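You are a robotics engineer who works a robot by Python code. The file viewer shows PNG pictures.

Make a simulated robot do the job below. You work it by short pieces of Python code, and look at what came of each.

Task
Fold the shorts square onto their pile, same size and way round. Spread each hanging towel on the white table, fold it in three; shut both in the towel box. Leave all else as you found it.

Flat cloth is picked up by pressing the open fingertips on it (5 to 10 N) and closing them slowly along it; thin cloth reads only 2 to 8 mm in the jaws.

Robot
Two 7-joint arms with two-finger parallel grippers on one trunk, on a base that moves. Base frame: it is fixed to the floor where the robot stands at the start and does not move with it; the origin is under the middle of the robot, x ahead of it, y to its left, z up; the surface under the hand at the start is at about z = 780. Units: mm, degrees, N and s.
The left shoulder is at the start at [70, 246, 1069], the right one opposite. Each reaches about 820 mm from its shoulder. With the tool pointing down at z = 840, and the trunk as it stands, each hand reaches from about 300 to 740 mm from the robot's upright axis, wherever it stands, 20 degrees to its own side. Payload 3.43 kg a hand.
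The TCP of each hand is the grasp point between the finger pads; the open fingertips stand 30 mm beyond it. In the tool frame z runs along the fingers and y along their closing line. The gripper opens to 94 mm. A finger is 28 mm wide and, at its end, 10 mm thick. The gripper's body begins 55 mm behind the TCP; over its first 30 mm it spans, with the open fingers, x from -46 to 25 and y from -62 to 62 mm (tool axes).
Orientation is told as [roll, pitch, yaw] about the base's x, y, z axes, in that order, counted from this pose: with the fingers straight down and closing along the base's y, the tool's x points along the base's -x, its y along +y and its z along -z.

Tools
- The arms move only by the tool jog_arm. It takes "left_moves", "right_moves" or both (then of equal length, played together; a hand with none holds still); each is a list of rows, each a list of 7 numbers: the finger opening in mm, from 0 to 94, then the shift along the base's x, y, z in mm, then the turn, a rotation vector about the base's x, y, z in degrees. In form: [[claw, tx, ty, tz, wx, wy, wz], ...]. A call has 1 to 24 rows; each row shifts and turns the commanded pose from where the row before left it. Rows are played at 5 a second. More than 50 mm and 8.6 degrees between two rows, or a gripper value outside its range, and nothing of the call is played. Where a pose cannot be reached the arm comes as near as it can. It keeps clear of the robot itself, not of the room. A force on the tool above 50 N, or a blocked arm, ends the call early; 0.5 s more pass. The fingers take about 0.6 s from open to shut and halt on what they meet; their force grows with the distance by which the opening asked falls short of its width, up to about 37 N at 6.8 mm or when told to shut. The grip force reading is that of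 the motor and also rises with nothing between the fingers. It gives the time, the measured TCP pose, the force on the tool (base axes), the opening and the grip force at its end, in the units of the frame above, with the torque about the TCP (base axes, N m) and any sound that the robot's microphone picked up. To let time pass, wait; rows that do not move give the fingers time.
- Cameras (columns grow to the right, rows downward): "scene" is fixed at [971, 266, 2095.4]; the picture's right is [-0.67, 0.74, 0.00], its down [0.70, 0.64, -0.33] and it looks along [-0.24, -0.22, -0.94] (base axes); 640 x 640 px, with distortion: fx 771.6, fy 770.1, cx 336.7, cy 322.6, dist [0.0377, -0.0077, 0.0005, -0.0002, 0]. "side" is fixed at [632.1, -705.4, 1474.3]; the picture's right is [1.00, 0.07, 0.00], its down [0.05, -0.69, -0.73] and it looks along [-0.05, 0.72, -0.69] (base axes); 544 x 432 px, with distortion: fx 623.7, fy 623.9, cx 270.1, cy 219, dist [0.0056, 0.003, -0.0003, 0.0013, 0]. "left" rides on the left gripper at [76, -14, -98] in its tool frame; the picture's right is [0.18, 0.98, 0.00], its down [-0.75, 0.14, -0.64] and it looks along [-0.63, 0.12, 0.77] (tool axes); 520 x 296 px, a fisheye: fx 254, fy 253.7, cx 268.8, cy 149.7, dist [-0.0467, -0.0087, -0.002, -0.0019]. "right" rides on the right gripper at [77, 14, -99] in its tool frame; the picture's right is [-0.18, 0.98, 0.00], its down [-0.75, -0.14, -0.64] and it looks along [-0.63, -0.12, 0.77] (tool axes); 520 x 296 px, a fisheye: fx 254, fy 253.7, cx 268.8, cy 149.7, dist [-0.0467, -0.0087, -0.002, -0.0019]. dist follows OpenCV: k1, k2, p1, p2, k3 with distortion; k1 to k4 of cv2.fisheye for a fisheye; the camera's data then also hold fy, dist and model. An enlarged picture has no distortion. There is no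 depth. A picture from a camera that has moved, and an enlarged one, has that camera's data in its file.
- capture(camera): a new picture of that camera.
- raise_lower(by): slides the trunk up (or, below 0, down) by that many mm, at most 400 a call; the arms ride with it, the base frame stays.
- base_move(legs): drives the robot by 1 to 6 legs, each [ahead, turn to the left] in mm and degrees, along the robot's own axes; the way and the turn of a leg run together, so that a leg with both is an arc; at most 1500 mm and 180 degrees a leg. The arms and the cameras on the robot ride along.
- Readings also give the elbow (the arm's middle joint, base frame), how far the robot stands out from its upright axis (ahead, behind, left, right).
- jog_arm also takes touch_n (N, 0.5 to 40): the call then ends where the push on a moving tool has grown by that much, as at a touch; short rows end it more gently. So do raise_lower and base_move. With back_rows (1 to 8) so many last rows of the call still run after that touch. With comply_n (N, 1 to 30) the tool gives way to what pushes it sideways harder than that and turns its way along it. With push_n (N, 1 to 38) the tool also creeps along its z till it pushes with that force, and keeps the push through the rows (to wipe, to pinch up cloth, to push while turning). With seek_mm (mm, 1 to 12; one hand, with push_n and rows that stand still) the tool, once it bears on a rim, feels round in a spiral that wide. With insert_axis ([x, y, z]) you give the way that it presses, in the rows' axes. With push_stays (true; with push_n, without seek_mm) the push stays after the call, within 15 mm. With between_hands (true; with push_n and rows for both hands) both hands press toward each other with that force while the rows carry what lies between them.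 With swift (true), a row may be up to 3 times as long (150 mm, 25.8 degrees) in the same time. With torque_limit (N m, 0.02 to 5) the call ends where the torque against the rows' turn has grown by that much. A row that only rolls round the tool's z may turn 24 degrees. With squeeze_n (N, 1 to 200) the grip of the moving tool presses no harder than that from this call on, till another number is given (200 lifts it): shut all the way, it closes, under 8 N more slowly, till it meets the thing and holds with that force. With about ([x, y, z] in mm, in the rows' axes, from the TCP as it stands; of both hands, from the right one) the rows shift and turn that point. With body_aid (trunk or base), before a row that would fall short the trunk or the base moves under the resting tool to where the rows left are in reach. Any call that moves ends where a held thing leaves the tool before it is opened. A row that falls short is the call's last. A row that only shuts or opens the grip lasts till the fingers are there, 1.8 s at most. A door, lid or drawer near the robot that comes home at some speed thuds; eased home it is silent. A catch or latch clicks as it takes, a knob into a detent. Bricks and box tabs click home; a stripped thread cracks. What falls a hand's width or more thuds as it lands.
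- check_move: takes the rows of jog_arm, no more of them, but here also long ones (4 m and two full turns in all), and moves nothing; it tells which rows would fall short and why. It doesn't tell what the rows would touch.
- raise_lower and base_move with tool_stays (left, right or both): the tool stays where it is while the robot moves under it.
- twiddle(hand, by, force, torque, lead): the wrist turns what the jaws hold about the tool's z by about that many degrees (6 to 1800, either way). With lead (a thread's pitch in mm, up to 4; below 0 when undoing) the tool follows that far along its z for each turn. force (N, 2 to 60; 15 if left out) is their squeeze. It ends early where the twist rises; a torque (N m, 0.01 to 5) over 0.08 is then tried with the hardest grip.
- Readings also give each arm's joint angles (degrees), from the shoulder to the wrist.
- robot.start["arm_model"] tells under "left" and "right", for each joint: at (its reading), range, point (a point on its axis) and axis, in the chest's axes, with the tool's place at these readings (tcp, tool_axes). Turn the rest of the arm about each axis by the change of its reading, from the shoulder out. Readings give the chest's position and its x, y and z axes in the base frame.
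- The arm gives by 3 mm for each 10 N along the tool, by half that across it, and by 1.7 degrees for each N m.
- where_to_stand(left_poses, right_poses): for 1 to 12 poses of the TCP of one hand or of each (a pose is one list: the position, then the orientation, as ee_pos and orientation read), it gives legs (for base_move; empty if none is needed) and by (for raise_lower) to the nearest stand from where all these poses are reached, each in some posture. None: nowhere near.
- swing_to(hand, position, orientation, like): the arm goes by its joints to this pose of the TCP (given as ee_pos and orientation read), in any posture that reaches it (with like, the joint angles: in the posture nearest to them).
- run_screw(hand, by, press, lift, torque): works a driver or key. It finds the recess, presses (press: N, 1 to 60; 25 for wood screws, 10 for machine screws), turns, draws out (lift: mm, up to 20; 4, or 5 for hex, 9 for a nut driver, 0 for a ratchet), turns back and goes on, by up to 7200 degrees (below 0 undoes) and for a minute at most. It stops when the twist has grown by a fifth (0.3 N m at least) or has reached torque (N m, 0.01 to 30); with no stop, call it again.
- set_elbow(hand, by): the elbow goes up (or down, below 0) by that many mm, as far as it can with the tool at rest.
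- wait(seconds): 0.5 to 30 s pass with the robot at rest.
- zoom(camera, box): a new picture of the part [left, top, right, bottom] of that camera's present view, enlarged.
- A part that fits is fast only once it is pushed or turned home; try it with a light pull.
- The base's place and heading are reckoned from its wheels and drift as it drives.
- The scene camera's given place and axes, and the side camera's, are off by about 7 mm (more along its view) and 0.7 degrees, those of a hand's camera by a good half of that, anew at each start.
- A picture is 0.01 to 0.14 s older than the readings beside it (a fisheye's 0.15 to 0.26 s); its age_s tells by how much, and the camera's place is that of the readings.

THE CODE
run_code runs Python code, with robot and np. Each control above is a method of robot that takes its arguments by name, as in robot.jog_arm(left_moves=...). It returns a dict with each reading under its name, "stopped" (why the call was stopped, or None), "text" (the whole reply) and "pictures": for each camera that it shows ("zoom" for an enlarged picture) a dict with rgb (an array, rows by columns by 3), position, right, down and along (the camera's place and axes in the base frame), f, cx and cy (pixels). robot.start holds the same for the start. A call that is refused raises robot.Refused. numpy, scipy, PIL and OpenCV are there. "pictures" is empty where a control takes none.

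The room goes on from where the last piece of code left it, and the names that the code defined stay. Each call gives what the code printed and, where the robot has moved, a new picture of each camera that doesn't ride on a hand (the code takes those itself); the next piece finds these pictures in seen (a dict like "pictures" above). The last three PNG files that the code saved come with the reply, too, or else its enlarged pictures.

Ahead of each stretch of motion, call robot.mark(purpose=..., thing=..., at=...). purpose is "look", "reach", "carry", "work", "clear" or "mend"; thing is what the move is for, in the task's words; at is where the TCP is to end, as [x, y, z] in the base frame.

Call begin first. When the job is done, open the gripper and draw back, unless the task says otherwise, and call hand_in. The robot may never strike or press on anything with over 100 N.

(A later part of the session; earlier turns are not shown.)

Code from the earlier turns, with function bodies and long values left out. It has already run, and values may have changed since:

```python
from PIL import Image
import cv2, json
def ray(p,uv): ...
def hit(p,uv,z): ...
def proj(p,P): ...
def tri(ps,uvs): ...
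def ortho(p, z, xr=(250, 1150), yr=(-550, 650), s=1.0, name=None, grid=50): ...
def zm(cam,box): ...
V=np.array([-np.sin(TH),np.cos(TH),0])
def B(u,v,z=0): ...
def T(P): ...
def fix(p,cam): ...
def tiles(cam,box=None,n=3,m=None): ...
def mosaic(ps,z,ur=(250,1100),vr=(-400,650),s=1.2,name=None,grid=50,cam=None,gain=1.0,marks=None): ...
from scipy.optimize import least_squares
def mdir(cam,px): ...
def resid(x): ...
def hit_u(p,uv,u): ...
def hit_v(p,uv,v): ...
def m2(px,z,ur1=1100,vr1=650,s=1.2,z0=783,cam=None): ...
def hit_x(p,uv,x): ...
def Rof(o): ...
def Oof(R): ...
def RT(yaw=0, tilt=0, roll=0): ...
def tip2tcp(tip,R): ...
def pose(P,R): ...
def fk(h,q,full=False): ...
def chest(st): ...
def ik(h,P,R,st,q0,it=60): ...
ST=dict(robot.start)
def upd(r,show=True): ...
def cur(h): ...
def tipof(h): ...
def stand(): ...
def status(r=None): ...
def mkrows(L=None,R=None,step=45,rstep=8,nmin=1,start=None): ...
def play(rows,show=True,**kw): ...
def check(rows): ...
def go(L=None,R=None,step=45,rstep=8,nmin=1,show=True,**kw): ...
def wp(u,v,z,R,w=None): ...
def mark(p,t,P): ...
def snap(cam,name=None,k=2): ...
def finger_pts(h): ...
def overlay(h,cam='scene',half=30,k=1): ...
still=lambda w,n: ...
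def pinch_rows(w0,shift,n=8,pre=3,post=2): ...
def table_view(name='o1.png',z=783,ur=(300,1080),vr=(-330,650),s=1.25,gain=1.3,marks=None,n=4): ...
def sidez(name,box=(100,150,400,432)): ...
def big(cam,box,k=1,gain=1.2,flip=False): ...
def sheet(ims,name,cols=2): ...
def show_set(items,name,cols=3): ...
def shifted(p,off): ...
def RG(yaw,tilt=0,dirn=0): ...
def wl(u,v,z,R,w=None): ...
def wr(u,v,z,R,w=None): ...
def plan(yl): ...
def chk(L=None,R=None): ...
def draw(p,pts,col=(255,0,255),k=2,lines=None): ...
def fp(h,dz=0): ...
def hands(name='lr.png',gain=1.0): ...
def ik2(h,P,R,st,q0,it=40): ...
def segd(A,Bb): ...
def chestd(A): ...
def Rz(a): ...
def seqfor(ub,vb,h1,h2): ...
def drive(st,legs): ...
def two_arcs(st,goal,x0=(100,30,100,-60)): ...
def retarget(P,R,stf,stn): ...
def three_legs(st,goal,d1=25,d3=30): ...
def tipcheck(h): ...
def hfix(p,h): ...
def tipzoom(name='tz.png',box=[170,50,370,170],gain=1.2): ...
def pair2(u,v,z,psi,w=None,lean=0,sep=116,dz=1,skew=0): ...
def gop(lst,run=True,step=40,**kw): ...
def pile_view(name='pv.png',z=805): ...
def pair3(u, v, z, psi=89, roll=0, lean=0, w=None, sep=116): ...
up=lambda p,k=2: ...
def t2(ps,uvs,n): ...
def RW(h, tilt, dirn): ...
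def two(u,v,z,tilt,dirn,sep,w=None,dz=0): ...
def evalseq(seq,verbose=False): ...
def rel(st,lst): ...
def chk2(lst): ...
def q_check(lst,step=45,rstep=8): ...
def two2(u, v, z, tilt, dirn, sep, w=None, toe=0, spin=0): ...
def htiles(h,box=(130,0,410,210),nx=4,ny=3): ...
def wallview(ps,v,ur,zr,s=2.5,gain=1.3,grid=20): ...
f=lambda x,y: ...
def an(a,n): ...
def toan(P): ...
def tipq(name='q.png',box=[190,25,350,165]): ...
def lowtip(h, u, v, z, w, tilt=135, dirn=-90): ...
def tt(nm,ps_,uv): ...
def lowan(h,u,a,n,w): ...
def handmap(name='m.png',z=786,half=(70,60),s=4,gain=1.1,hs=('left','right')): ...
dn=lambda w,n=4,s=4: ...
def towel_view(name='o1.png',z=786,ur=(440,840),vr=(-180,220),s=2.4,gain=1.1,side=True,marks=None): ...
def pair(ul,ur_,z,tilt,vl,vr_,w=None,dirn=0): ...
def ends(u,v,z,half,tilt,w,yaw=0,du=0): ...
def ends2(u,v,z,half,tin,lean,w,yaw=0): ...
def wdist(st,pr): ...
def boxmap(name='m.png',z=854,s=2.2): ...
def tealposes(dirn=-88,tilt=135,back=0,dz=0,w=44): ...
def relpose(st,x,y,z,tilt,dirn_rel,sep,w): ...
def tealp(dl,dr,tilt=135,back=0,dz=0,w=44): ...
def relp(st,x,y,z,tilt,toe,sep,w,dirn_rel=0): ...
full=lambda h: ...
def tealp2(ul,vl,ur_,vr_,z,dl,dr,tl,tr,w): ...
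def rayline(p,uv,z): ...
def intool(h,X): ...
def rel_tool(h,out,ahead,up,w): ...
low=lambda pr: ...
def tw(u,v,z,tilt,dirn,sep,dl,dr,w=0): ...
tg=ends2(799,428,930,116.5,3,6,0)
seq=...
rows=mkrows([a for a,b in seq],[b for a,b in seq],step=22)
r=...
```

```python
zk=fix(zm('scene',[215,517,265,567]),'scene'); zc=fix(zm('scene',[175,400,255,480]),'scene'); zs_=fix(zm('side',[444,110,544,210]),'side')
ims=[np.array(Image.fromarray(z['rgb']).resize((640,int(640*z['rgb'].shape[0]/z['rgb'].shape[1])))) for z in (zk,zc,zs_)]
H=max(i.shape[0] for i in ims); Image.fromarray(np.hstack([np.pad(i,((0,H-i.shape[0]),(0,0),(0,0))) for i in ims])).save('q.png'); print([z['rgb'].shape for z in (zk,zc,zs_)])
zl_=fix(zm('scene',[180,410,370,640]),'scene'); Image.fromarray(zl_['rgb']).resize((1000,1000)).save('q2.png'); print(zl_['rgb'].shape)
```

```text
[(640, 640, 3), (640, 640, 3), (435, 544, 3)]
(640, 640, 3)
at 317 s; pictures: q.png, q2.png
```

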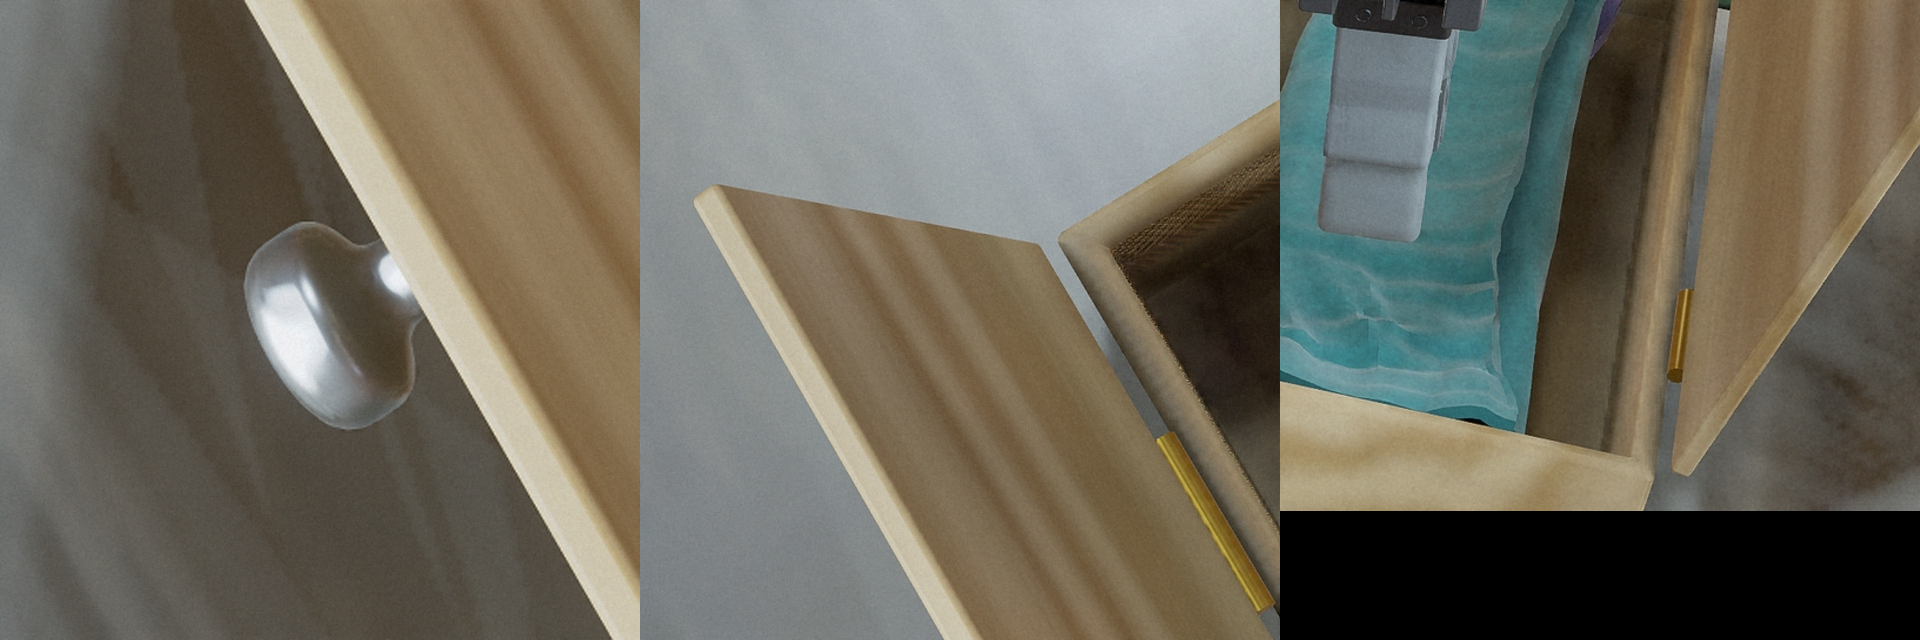

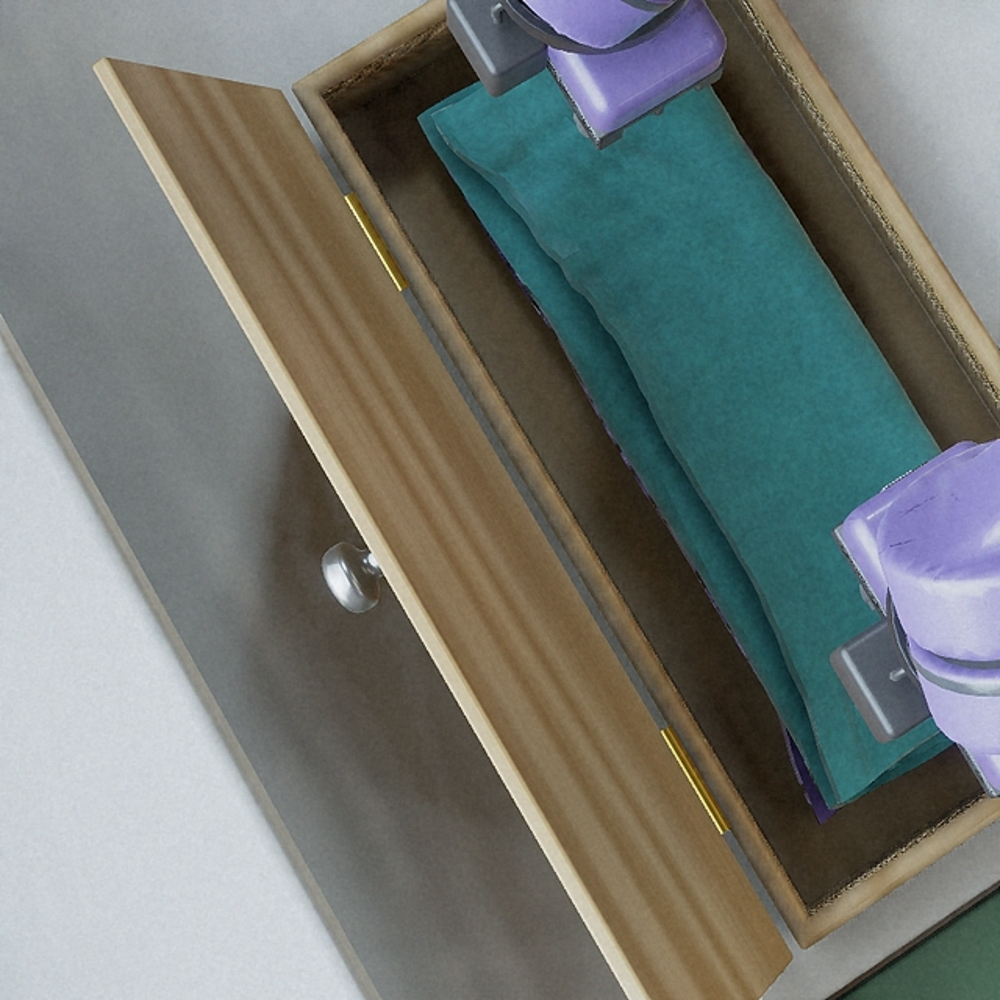

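```python
def onv(p,uv,v):
    d=ray(p,np.array(uv,float))[0]; o=np.array(p['position']); t=(v-o@V)/(d@V); return T(o+t*d).round(1)
def onz(p,uv,z):
    d=ray(p,np.array(uv,float))[0]; o=np.array(p['position']); t=(z-o[2])/d[2]; return T(o+t*d).round(1)
k=544/640
for nm,a,b in (('hinge end',(1167-640,434),((1675-1280)*k,375*k)),('hinge other end',(1266-640,608),((1685-1280)*k,291*k)),('lid bottom inner',(400,243),((1672-1280)*k,468*k)),('box corner',(1060-640,240),((1651-1280)*k,470*k))):
    X,e=tri([zc,zs_],[a,b]); print(nm,T(X).round(1),e)
print('side edge',[onv(zs_,((x-1280)*k,y*k),242.4) for x,y in ((1672,468),(1690,476),(1919,112),(1919,140))])
print('top corners',[onv(zc,a,v) for v in (241,242.4) for a in ((78,184),(55,203),(400,243))])
for z in (990,1000,1010): print(z,'knob',[onz(zk,a,z) for a in ((325,328),(290,225),(365,428),(270,345),(385,300),(400,280))],'edge',onz(zk,(400,277),1022))
```

```text
hinge end [890.8 289.  858.9] [0.9, 0.9]
hinge other end [890.9 329.4 860.1] [0.4, 0.4]
lid bottom inner [893.  242.9 861.5] [0.7, 0.7]
box corner [888.6 243.8 858.3] [0.0, 0.0]
side edge [array([893.6, 242.4, 861.9]), array([899. , 242.4, 860.4]), array([922. , 242.4, 992.7]), array([924.4, 242.4, 984.5])]
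top corners [array([ 930.2,  241. , 1026.5]), array([ 935.5,  241. , 1023.5]), array([892.4, 241. , 852.6]), array([ 929.9,  242.4, 1031.9]), array([ 935.1,  242.4, 1028.9]), array([892.3, 242.4, 858.9])]
990 knob [array([947.8, 417.7, 990. ]), array([945.7, 406.5, 990. ]), array([949.4, 428.9, 990. ]), array([953.7, 416.1, 990. ]), array([940.9, 418.7, 990. ]), array([938.5, 417.7, 990. ])] edge [ 936.1  420.4 1022. ]
1000 knob [array([ 947.1,  418.6, 1000. ]), array([ 944.9,  407.5, 1000. ]), array([ 948.6,  429.7, 1000. ]), array([ 952.9,  417. , 1000. ]), array([ 940.2,  419.6, 1000. ]), array([ 937.8,  418.6, 1000. ])] edge [ 936.1  420.4 1022. ]
1010 knob [array([ 946.3,  419.6, 1010. ]), array([ 944.1,  408.5, 1010. ]), array([ 947.8,  430.6, 1010. ]), array([ 952.,  418., 1010.]), array([ 939.5,  420.5, 1010. ]), array([ 937.1,  419.6, 1010. ])] edge [ 936.1  420.4 1022. ]
at 317 s; pictures: none, as the robot has not moved
```

```python
L=wp(812,455,1062,RG(0,3,0),44); R_=wp(735,70,965,RG(10,5,10),38)
mark('reach','towel box lid knob',B(951,427,1015))
r=gop([(wp(795,535,935,RG(0,5,0),40),wp(785,285,930,RG(0,5,0),38)),(L,R_)],step=42)
if r and not r['stopped']:
    r=upd(robot.base_move(legs=[[0,-43]],tool_stays='left')); pl,pr=hands()
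```

```text
7 rows: every row is in reach
l tip [ 812.4  456.  1062.3] o [ 0.1 -3.1 -0.2] w 44.5 g 0.0 F [-0.3  0.6  0. ] q [127   6  29  52   2 -93  24]
r tip [735.6  69.6 964.4] o [ 0.  -4.9 10. ] w 37.6 g 0.0 F [ 0.1 -0.4  0.4] q [148  28  32 121 -39 -61  84]
stand (np.float64(270.6), np.float64(58.7), np.float64(21.7), 1154.9) t 319.6 []
l tip [ 812.6  456.9 1062.1] o [ 0.2 -3.   0. ] w 44.5 g 0.2 F [0.5 0.5 0.2] q [163  39   0  91 -16 -82  29]
r tip [ 689.9 -143.5  964.4] o [  0.   -4.8 -17.2] w 37.6 g 0.0 F [ 0.  -0.8  0. ] q [148  28  32 121 -39 -61  84]
stand (np.float64(271.0), np.float64(58.9), np.float64(-5.4), 1154.7) t 324.4 []
at 324 s; pictures: scene, side, lr.png
```

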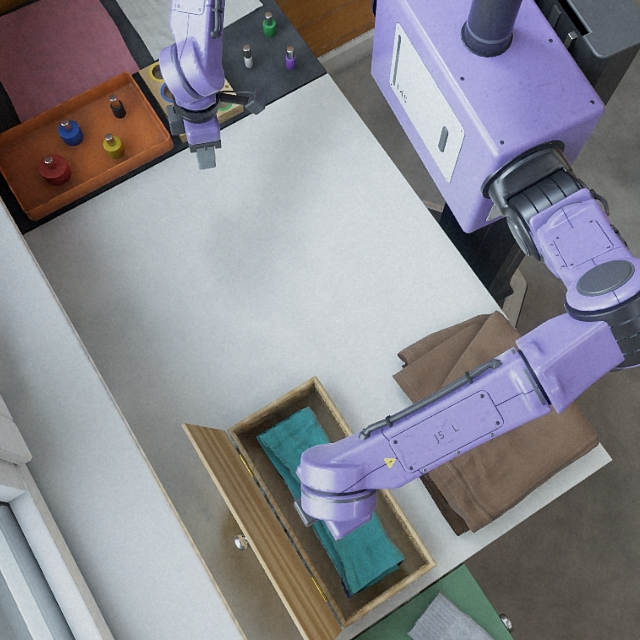

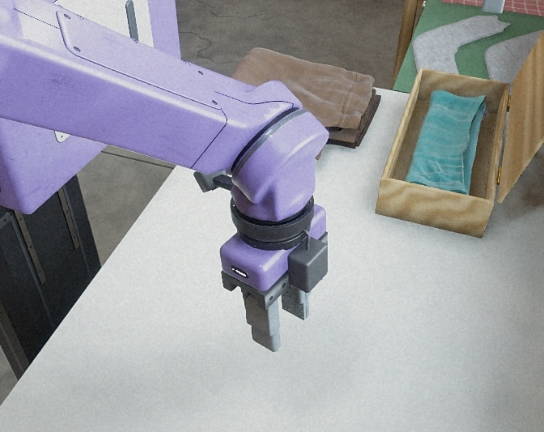

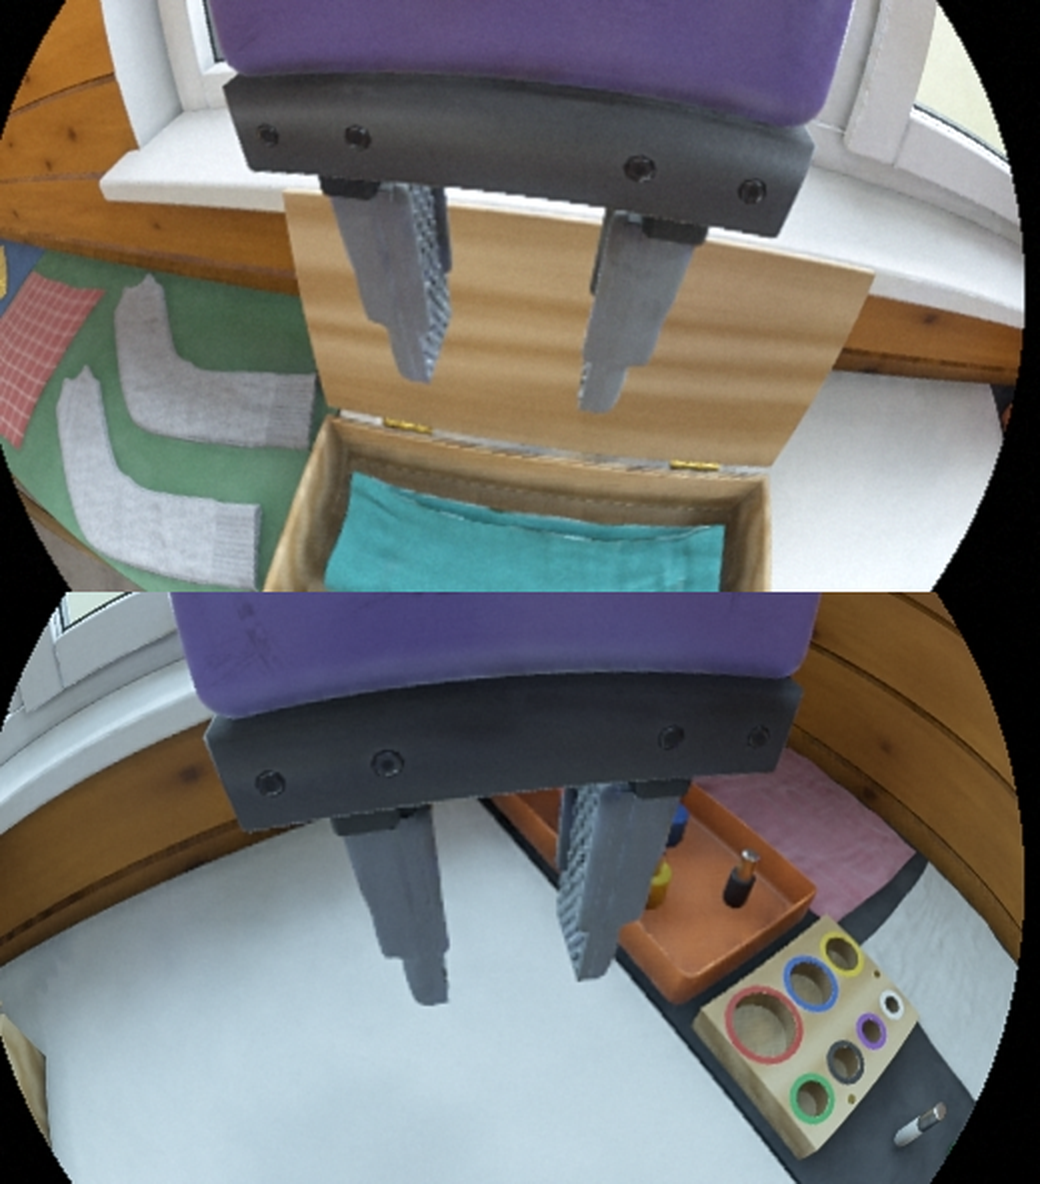

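```python
print([ (k,v) for k,v in r.items() if k not in ('text','pictures') and not k.startswith(('left_','right_'))])
plf=hfix(pl,'left')
zA=hfix(zm('left',[60,110,140,190]),'left'); zB=hfix(zm('left',[330,150,410,230]),'left'); zC=hfix(zm('left',[110,30,200,120]),'left'); zD=hfix(zm('left',[290,50,380,140]),'left')
S_={'top right':(930,241.5,1028),'top left':(930,593.5,1028),'hinge r end':(890.8,289,859.5),'hinge l end':(890.8,546.5,859.5),'box far right':(888.4,242.4,857.5),'box far left':(888.4,593.1,857.5)}
ims=[]
for z_ in (zA,zB,zC,zD):
    im=z_['rgb'].copy()
    for k_,X in S_.items():
        q=proj(z_,B(*X)-B(4,-10,4)); cv2.drawMarker(im,tuple(int(round(a)) for a in q),(255,0,255),cv2.MARKER_CROSS,14,1)
    ims.append(im)
Image.fromarray(np.vstack([np.hstack(ims[:2]),np.hstack(ims[2:])])).save('q.png')
for tl in (0,-3,-6):
    print(tl,end=' '); chk([wp(900,432,1056,RG(0,2,0),44),wp(951,428,1042,RG(0,tl,0),44),wp(951,428,975,RG(0,tl,0),44)],None)
```

```text
[('stopped', None), ('clock', 324.4), ('trunk travel left (down, up)', [-735.0, 105.0]), ('robot x, y, heading', [277.0, -18.1, -21.4]), ('stands out', [540.0, 270.0, 510.0, 440.0]), ('chest position', [276.8, -16.6, 1154.7]), ('chest axes', [[0.9328, -0.3605, -0.0001], [0.3605, 0.9328, -0.0002], [0.0002, 0.0002, 1.0]]), ('stops so far', 1), ('cut short', 'leg 1')]
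0 3 every row is in reach
-3 3 every row is in reach
-6 3 left hand would fall short: row 2 (row 2: the arm is stretched; short by 5.0 mm and 1.0 degrees; another posture of the arm reaches the last pose; with body_aid the robot looks for a place from which the rows are in reach)
at 324 s; pictures: scene, side, q.png
```

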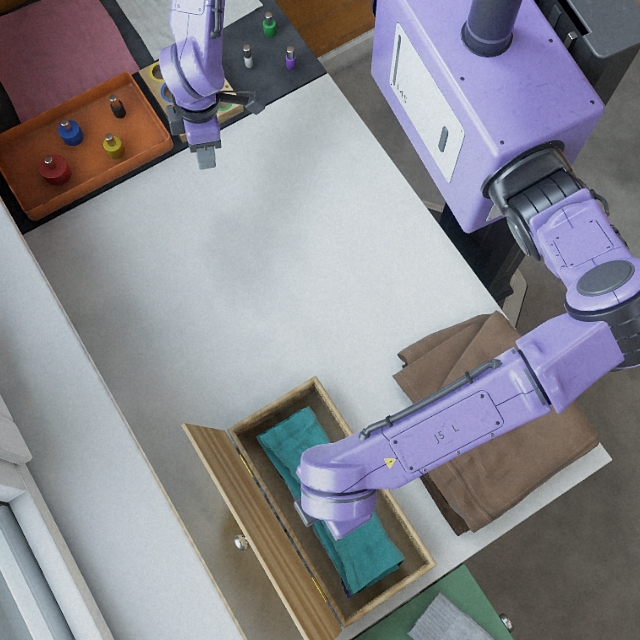

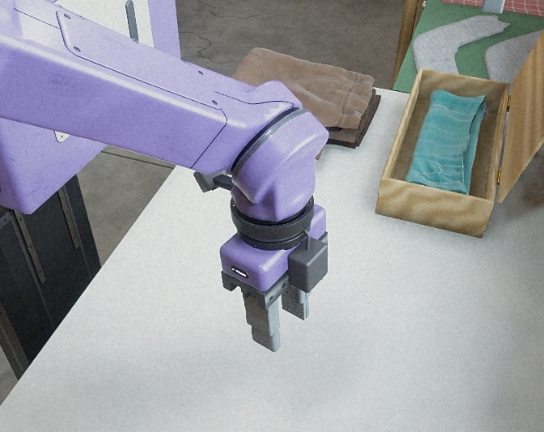

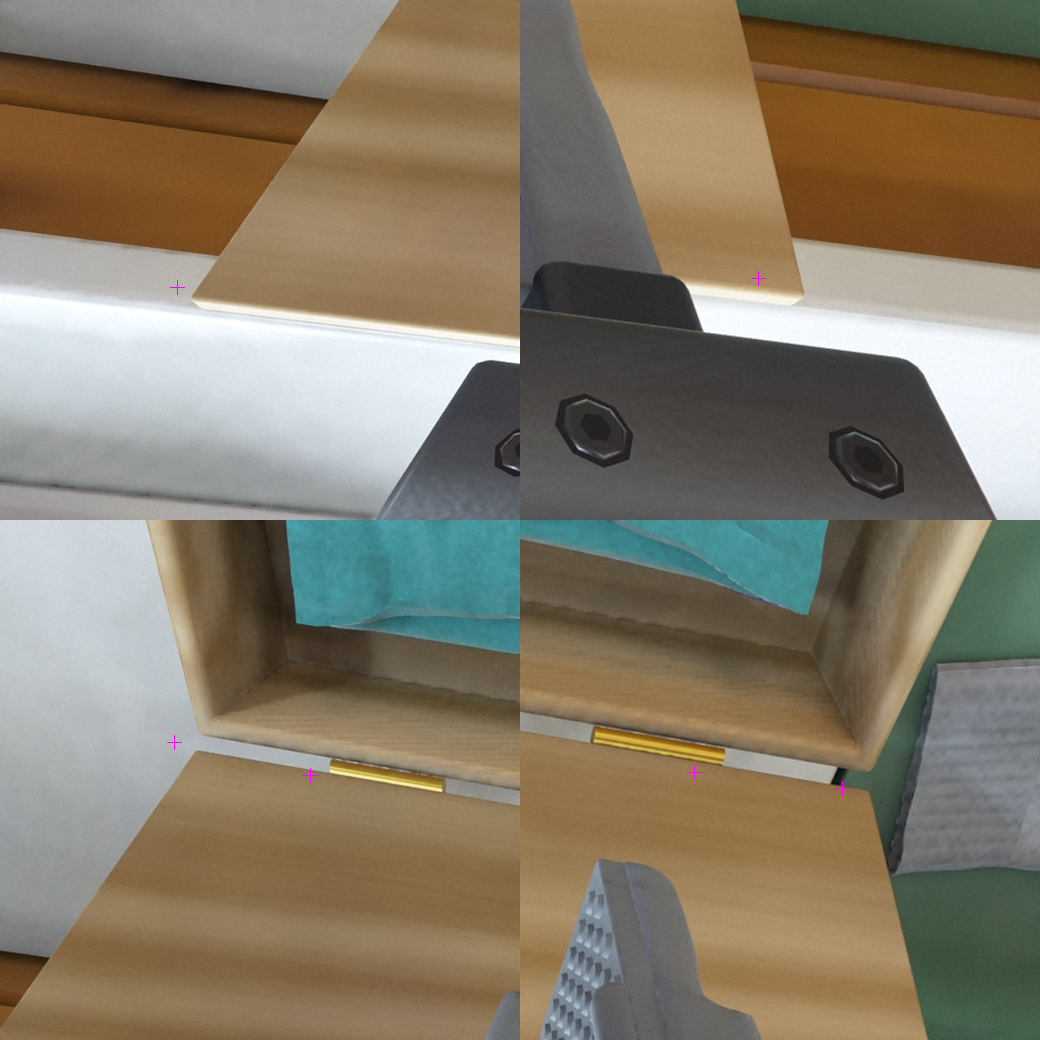

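```python
obs=[(zA,(930,241.5,1028),(193,298)),(zB,(930,593.5,1028),(284,297)),(zC,(888.4,242.4,857.5),(200,215)),(zC,(890.8,289,859.5),(330,247)),(zC,(890.8,329.4,859.5),(444,265)),(zD,(890.8,546.5,859.5),(204,236)),(zD,(890.8,506,859.5),(73,215)),(zD,(888.4,593.1,857.5),(346,249))]
def s2o(X,x):
    c=np.array([890.8,417.7,859.5]); a=np.radians(x[3]); d=np.array(X)-c
    return c+x[:3]+np.array([d[0]*np.cos(a)-d[1]*np.sin(a),d[0]*np.sin(a)+d[1]*np.cos(a),d[2]])
res=lambda x:np.concatenate([proj(z_,B(*s2o(X,x)))-np.array(q) for z_,X,q in obs])
sol=least_squares(res,[-4,10,-4,0]); print(sol.x.round(2),res(sol.x).round(1))
XO=sol.x; print('knob',s2o((947.5,417.7,995),XO).round(1),'top outer',s2o((935.3,417.7,1028),XO).round(1),'hinge',s2o((890.8,417.7,859.5),XO).round(1))
p0=fix(snap('scene'),'scene'); print('sill',onz(p0,(30,235),975),onz(p0,(27,466),975),onz(p0,(10,430),975))
```

```text
[-9.07 17.18 -0.74  0.32] [ -0.9  -9.    3.5 -18.6 -11.4   2.7  -4.4   3.5  -2.4   5.6   1.7   8.4
   0.    6.4   9.8  10.6]
knob [938.4 435.2 994.3] top outer [ 926.2  435.1 1027.3] hinge [881.7 434.9 858.8]
sill [ 993.5 -164.2  975. ] [1152.4  161.7  975. ] [1150.8  101.5  975. ]
at 324 s; pictures: none, as the robot has not moved
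```

```python
mark('reach','towel box lid knob',B(946,435,1015))
rows=mkrows([wp(890,441,1058,RG(0,1,0),48),wp(947,435,1046,RG(0,-2,0),50)],None,step=36)
if 'every row' in check(rows):
    r=play(rows)
    zK=hfix(zm('left',[200,30,340,170]),'left'); zS=fix(zm('scene',[190,480,330,620]),'scene')
    Image.fromarray(np.hstack([np.array(Image.fromarray(zK['rgb']).resize((780,780),Image.LANCZOS)),np.array(Image.fromarray(zS['rgb']).resize((780,780),Image.LANCZOS))])).save('q.png')
```

```text
5 rows: every row is in reach
l tip [ 946.4  434.3 1046.7] o [-0.1  1.9  0.2] w 50.5 g 0.1 F [ 0.4  0.4 -0.2] q [ 119   24   16   32    9 -108   28]
r tip [ 689.8 -143.7  964.2] o [  0.   -4.8 -17.1] w 37.6 g 0.1 F [-0.2 -0.1  0.5] q [148  28  32 121 -39 -61  84]
stand (np.float64(270.9), np.float64(58.8), np.float64(-5.4), 1154.7) t 327.1 []
at 327 s; pictures: scene, side, q.png
```

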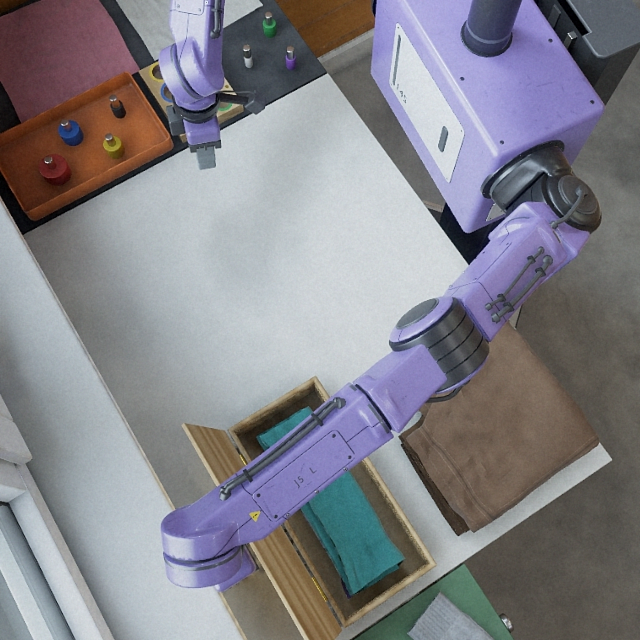

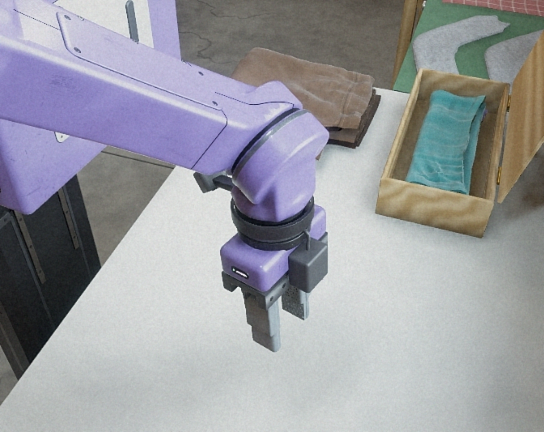

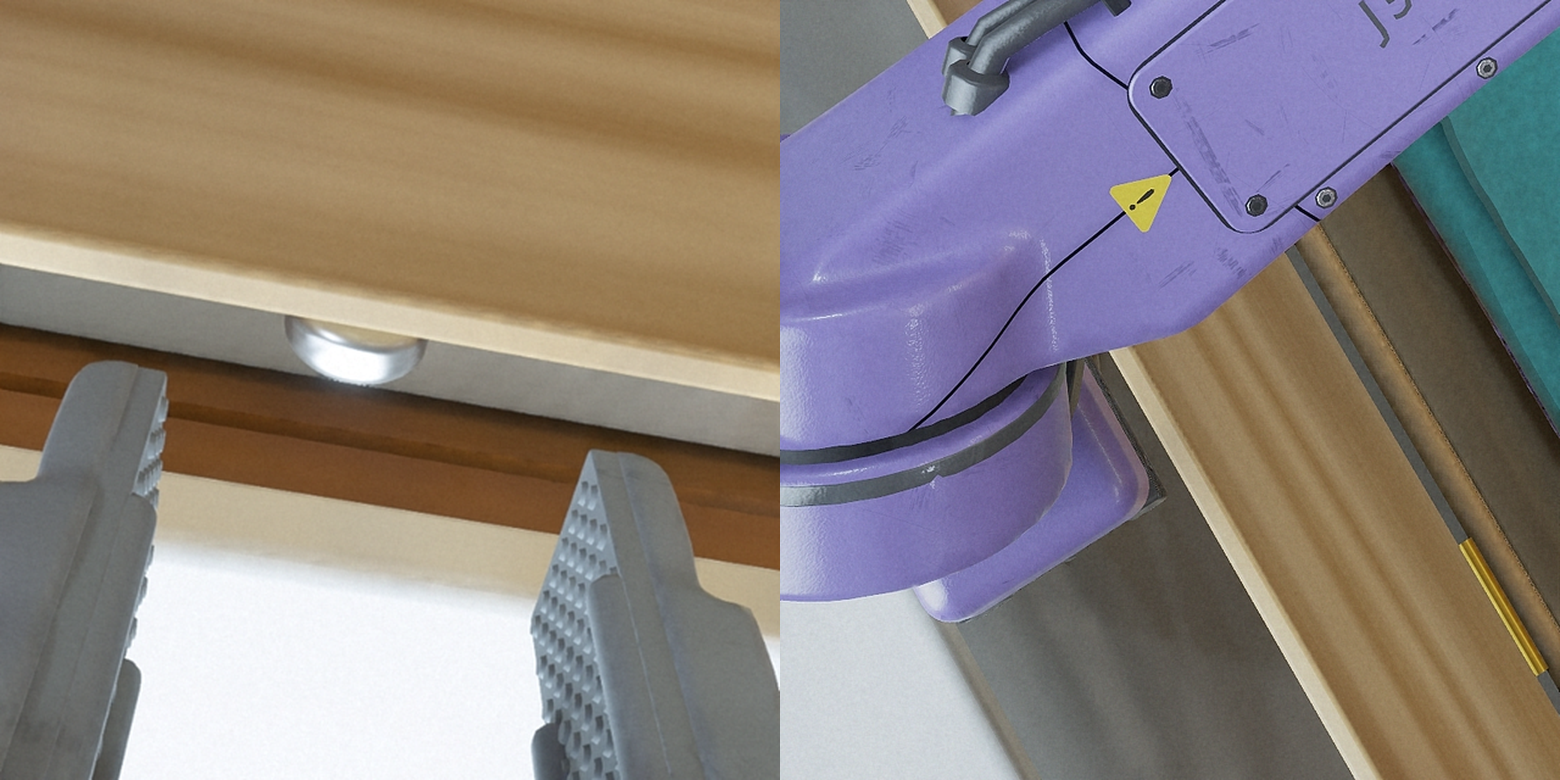

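```python
a=ray(zK,np.array((285,322))/1.5)[0]; b=ray(zK,np.array((426,347))/1.5)[0]; ang=np.arccos(a@b); m_=(a+b)/np.linalg.norm(a+b)
a2_=ray(zk,np.array((283,229.)))[0]; b2_=ray(zk,np.array((375,424.)))[0]; dia=np.arccos(a2_@b2_)*np.linalg.norm(B(947,418,995)-zk['position']); print('dia',dia)
for D_ in (dia,22.5,24): print(D_,T(zK['position']+m_*D_/ang).round(1))
for z in (1024,1027,1030): print(z,'outer edge',onz(zK,np.array((355,327))/1.5,z),'inner',onz(zK,np.array((360,298))/1.5,z))
for z in (985,995,1005): print(z,onz(zK,np.array((355.5,334.5))/1.5,z))
print(T(zK['position']), onv(zA,(193,298),258.7),onv(zB,(284,297),610.7))
print('edge by earlier view',[onz(zA,(480,338),z) for z in (1024,1027,1030)])
```

```text
dia 22.594980242703706
22.594980242703706 [946.4 432.6 991.3]
22.5 [946.1 432.6 992.1]
24 [951.3 433.4 979.6]
1024 outer edge [ 931.7  430.3 1024. ] inner [ 927.7  430.3 1024. ]
1027 outer edge [ 930.4  430.1 1027. ] inner [ 926.6  430.1 1027. ]
1030 outer edge [ 929.2  429.9 1030. ] inner [ 925.4  429.9 1030. ]
985 [949. 433. 985.]
995 [944.8 432.4 995. ]
1005 [ 940.6  431.7 1005. ]
[ 867.38657403  420.80807827 1179.64002076] [ 924.4  258.7 1028.2] [ 923.   610.7 1030. ]
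edge by earlier view [array([ 932.2,  328.2, 1024. ]), array([ 928.4,  330.3, 1027. ]), array([ 924.6,  332.4, 1030. ])]
at 327 s; pictures: none, as the robot has not moved
```

```python
g=wp(948,432.5,985,RG(0,-3,0),40)
mark('reach','towel box lid knob',g[0])
rows=mkrows([wp(948.5,432.5,1025,RG(0,-2.5,0),46),g],None,step=20)
if 'every row' in check(rows):
    r=play(rows)
    zK2=hfix(zm('left',[200,30,340,170]),'left')
    r=play({'left':still(0,4)},squeeze_n=12)
    zK3=hfix(zm('left',[200,30,340,170]),'left')
    Image.fromarray(np.hstack([zK2['rgb'],zK3['rgb']])).resize((1560,780),Image.LANCZOS).save('q.png')
```

```text
5 rows: every row is in reach
l tip [948.3 432.5 984.7] o [ 0.1  3.  -0.2] w 39.5 g 0.0 F [ 0.2  0.4 -0.3] q [ 114   24   15   35    6 -100   24]
r tip [ 689.8 -143.9  964.2] o [  0.   -4.8 -17.1] w 37.6 g 0.0 F [ 0.  -0.4  0.3] q [148  28  32 121 -39 -61  84]
stand (np.float64(270.9), np.float64(58.6), np.float64(-5.4), 1154.7) t 328.8 []
l tip [947.8 432.6 984.6] o [ 0.1  3.1 -0.2] w 21.7 g 9.9 F [-0.2  0.4  0.6] q [ 114   24   15   35    6 -100   24]
r tip [ 689.7 -143.8  964.3] o [  0.   -4.8 -17.1] w 37.6 g 0.0 F [-0.2 -0.3  0.3] q [148  28  32 121 -39 -61  84]
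stand (np.float64(270.8), np.float64(58.7), np.float64(-5.4), 1154.7) t 331.2 []
at 331 s; pictures: scene, side, q.png
```

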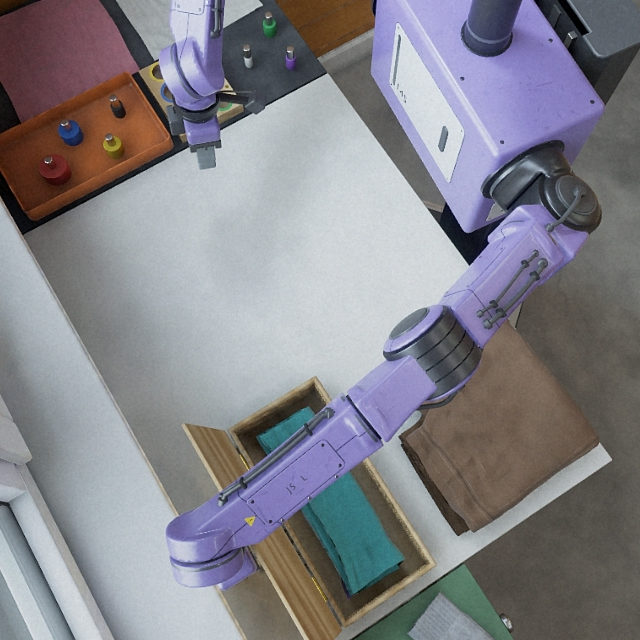

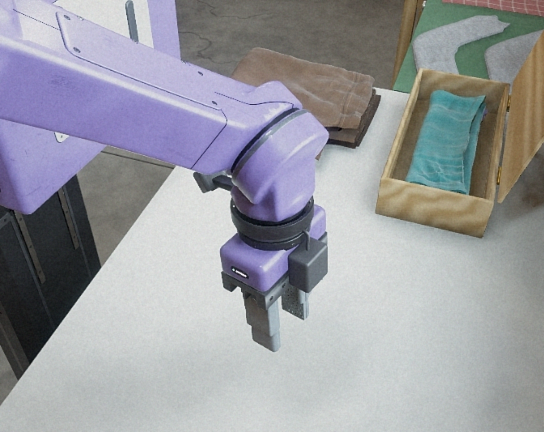

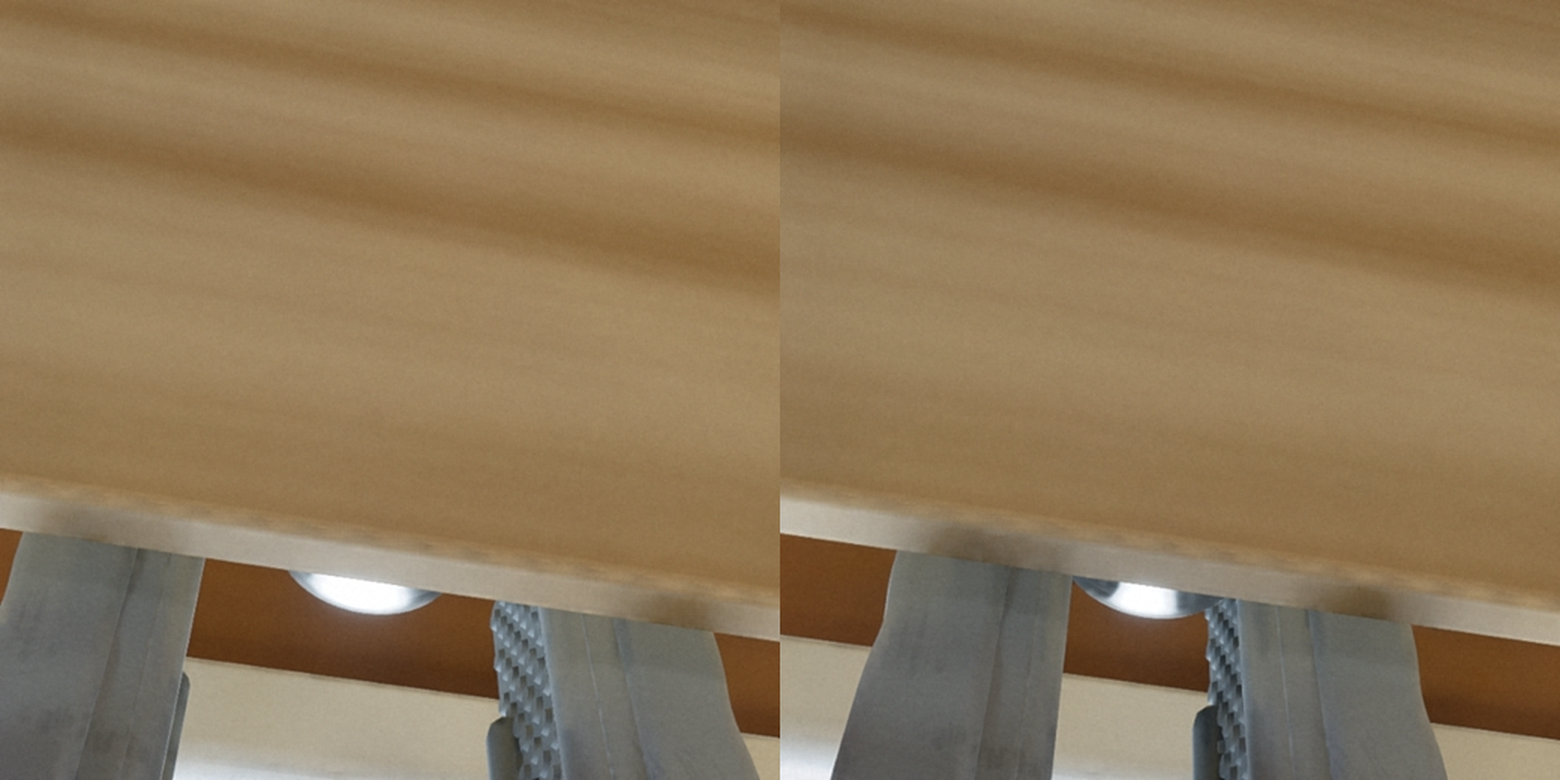

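```python
def line2(p,uv):
    d=T(ray(p,np.array(uv)/1.5)[0]); o=T(p['position']); return np.array([o[0],o[2]]),np.array([d[0],d[2]])/np.hypot(d[0],d[2])
def isect(l1,l2):
    t=np.linalg.solve(np.c_[l1[1],-l2[1]],l2[0]-l1[0]); return (l1[0]+t[0]*l1[1]).round(1)
E_=isect(line2(zK,(355,327)),line2(zK2,(370,579))); K_=isect(line2(zK,(352,385)),line2(zK2,(368,613)))
print('top outer edge',E_,'knob far-top tangent',K_)
H_=np.array([884.5,857.5])
for kz in (994,998,1002):
    K0=np.array([943,kz]); rr=np.linalg.norm(K0-H_); a0=np.degrees(np.arctan2(*(K0-H_)[::-1])); a1=np.radians(a0+102.5); print(kz,rr.round(1),a0.round(1),(H_+rr*np.array([np.cos(a1),np.sin(a1)])).round(1))
```

```text
top outer edge [ 930.8 1026. ] knob far-top tangent [ 948.6 1005. ]
994 148.5 66.8 [738.6 885.1]
998 152.2 67.4 [734.7 884.2]
1002 155.9 68.0 [730.8 883.3]
at 331 s; pictures: none, as the robot has not moved
```

```python
K0=np.array([941.5,996.8]); rr=np.linalg.norm(K0-H_); a0=np.arctan2(*(K0-H_)[::-1]); P0,Rk=cur('left')
def arcP(th):
    a=a0+np.radians(th); k=H_+rr*np.array([np.cos(a),np.sin(a)])-K0; return P0+B(k[0],0,k[1])
ths=[3,8,15,23,31,39,47,55,63,71,78,84,89,93,96]
mark('work','shut the towel box lid',arcP(102.5))
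rows=mkrows([(arcP(t),Rk,0) for t in ths],None,step=45)
if 'every row' in check(rows):
    r=play(rows); sidez('sd0.png',box=(350,40,544,250)); snap('left','l.png')
```

```text
15 rows: every row is in reach
l tip [746.6 432.  888.6] o [ 0.   2.9 -0.1] w 21.3 g 10.3 F [ 1.1 -1.6 -1.7] q [152  39  -7 108 -30 -54  27]
r tip [ 690.  -143.9  964.1] o [  0.   -4.8 -17.1] w 37.6 g 0.0 F [ 0.1 -0.2  0.5] q [148  28  32 121 -39 -61  84]
stand (np.float64(271.2), np.float64(58.6), np.float64(-5.4), 1154.2) t 335.0 []
at 335 s; pictures: scene, side, sd0.png, l.png
```

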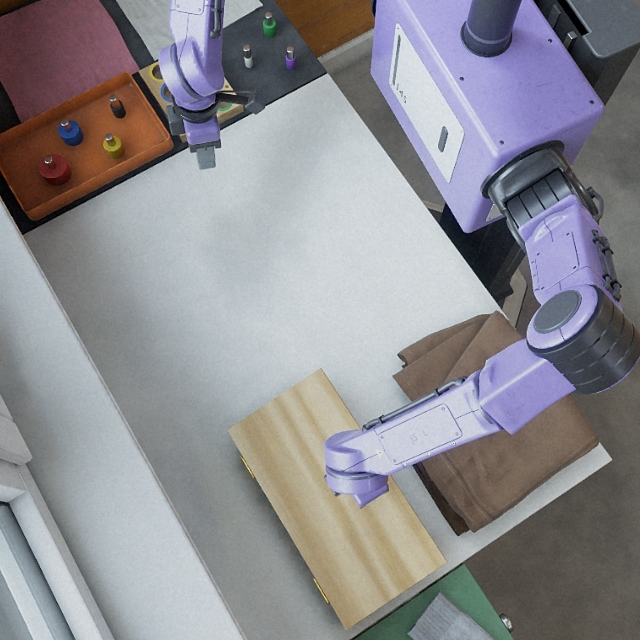

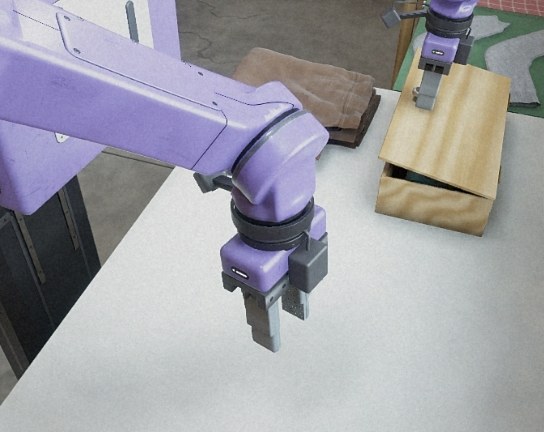

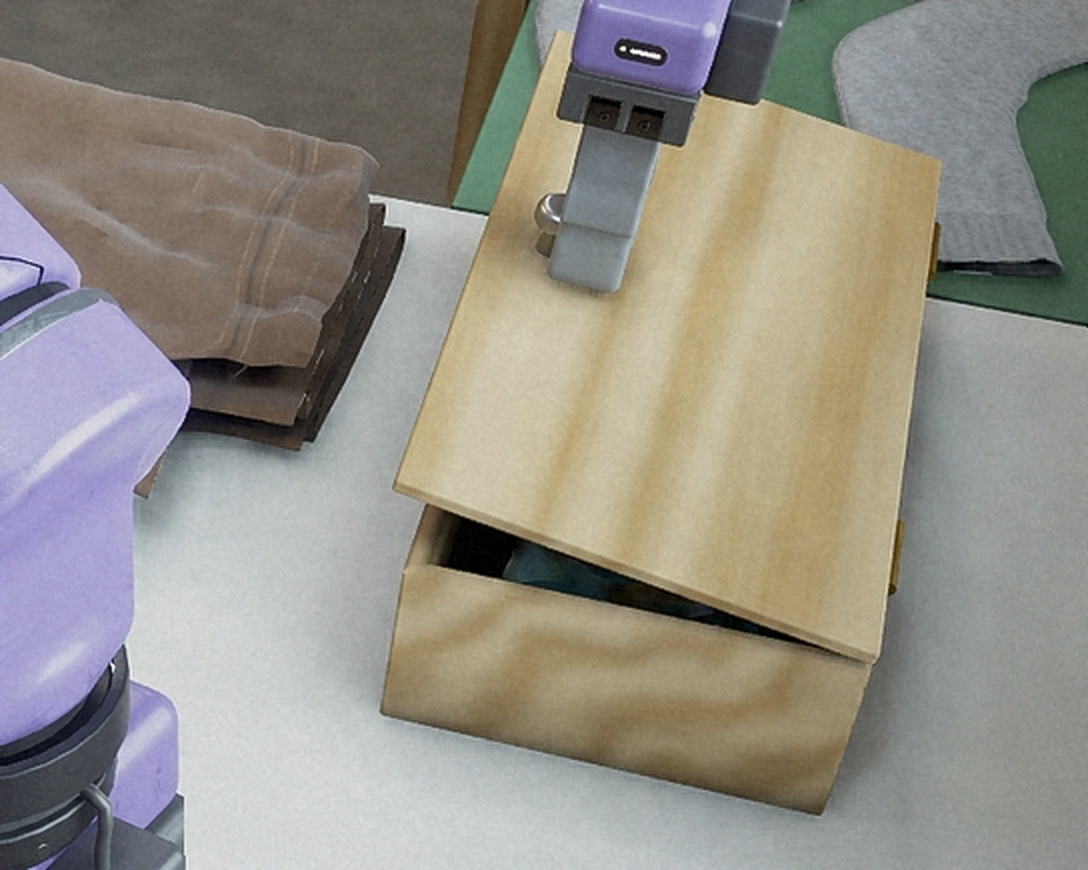

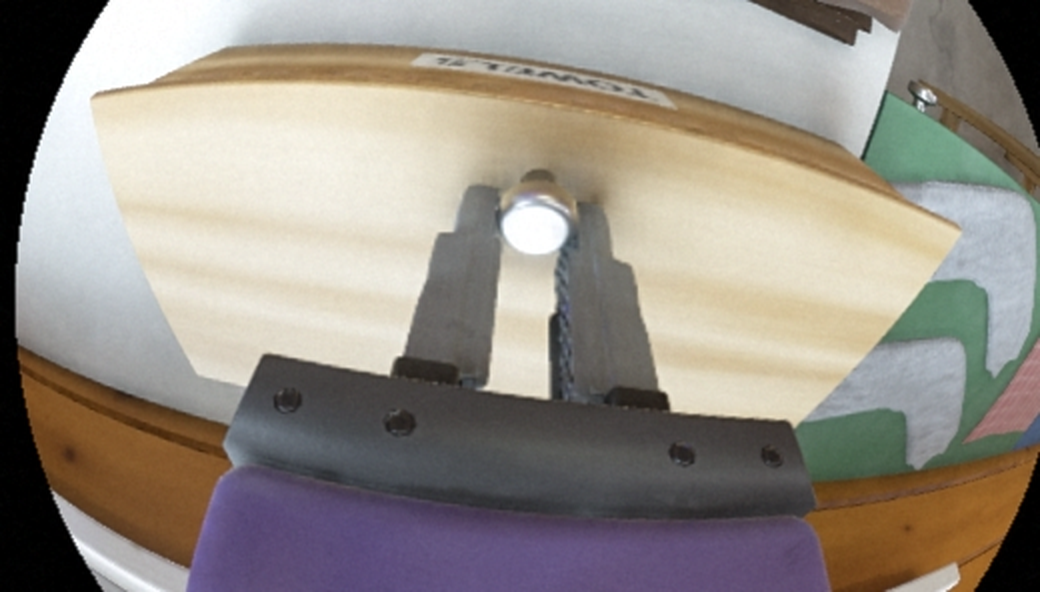

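```python
mark('work','shut the towel box lid',cur('left')[0]+B(-4,0,-25))
rw=[[0.]+[float(a) for a in B(du,0,dz)]+[0,0,0] for du,dz in ((-1.5,-5),(-1.2,-5),(-1,-5),(-0.6,-4),(-0.4,-3),(-0.2,-3),(0,-3),(0,-3),(0,-3))]
r=play({'left':rw},touch_n=4); print([ (k,v) for k,v in r.items() if k not in ('text','pictures') and not k.startswith(('left_','right_'))][:4]); print([l for l in r['text'].split('\n') if 'sound' in l or 'heard' in l or 'thud' in l or 'click' in l])
sidez('sd0.png',box=(350,40,544,250))
```

```text
STOPPED: stopped in row 9 (left hand): the force on the tool changed by as much as was asked; the commanded pose now lies on the row's line, as far along as the tool got
l tip [741.3 432.  863.7] o [ 0.   2.8 -0.1] w 21.1 g 9.8 F [ 0.   0.7 -1.4] q [148  39  -7 108 -32 -50  27]
r tip [ 689.8 -143.7  964.1] o [  0.   -4.8 -17.1] w 37.6 g 0.0 F [-0.1 -0.   0.5] q [148  28  32 121 -39 -61  84]
stand (np.float64(271.1), np.float64(58.9), np.float64(-5.4), 1154.1) t 337.3 [('heard', 'thud')]
[('stopped', "stopped in row 9 (left hand): the force on the tool changed by as much as was asked; the commanded pose now lies on the row's line, as far along as the tool got"), ('clock', 337.3), ("left joints allow a turn about the tool's z of", [230.0, -210.0]), ('trunk travel left (down, up)', [-734.0, 106.0])]
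['heard: thud']
at 337 s; pictures: scene, side, sd0.png
```

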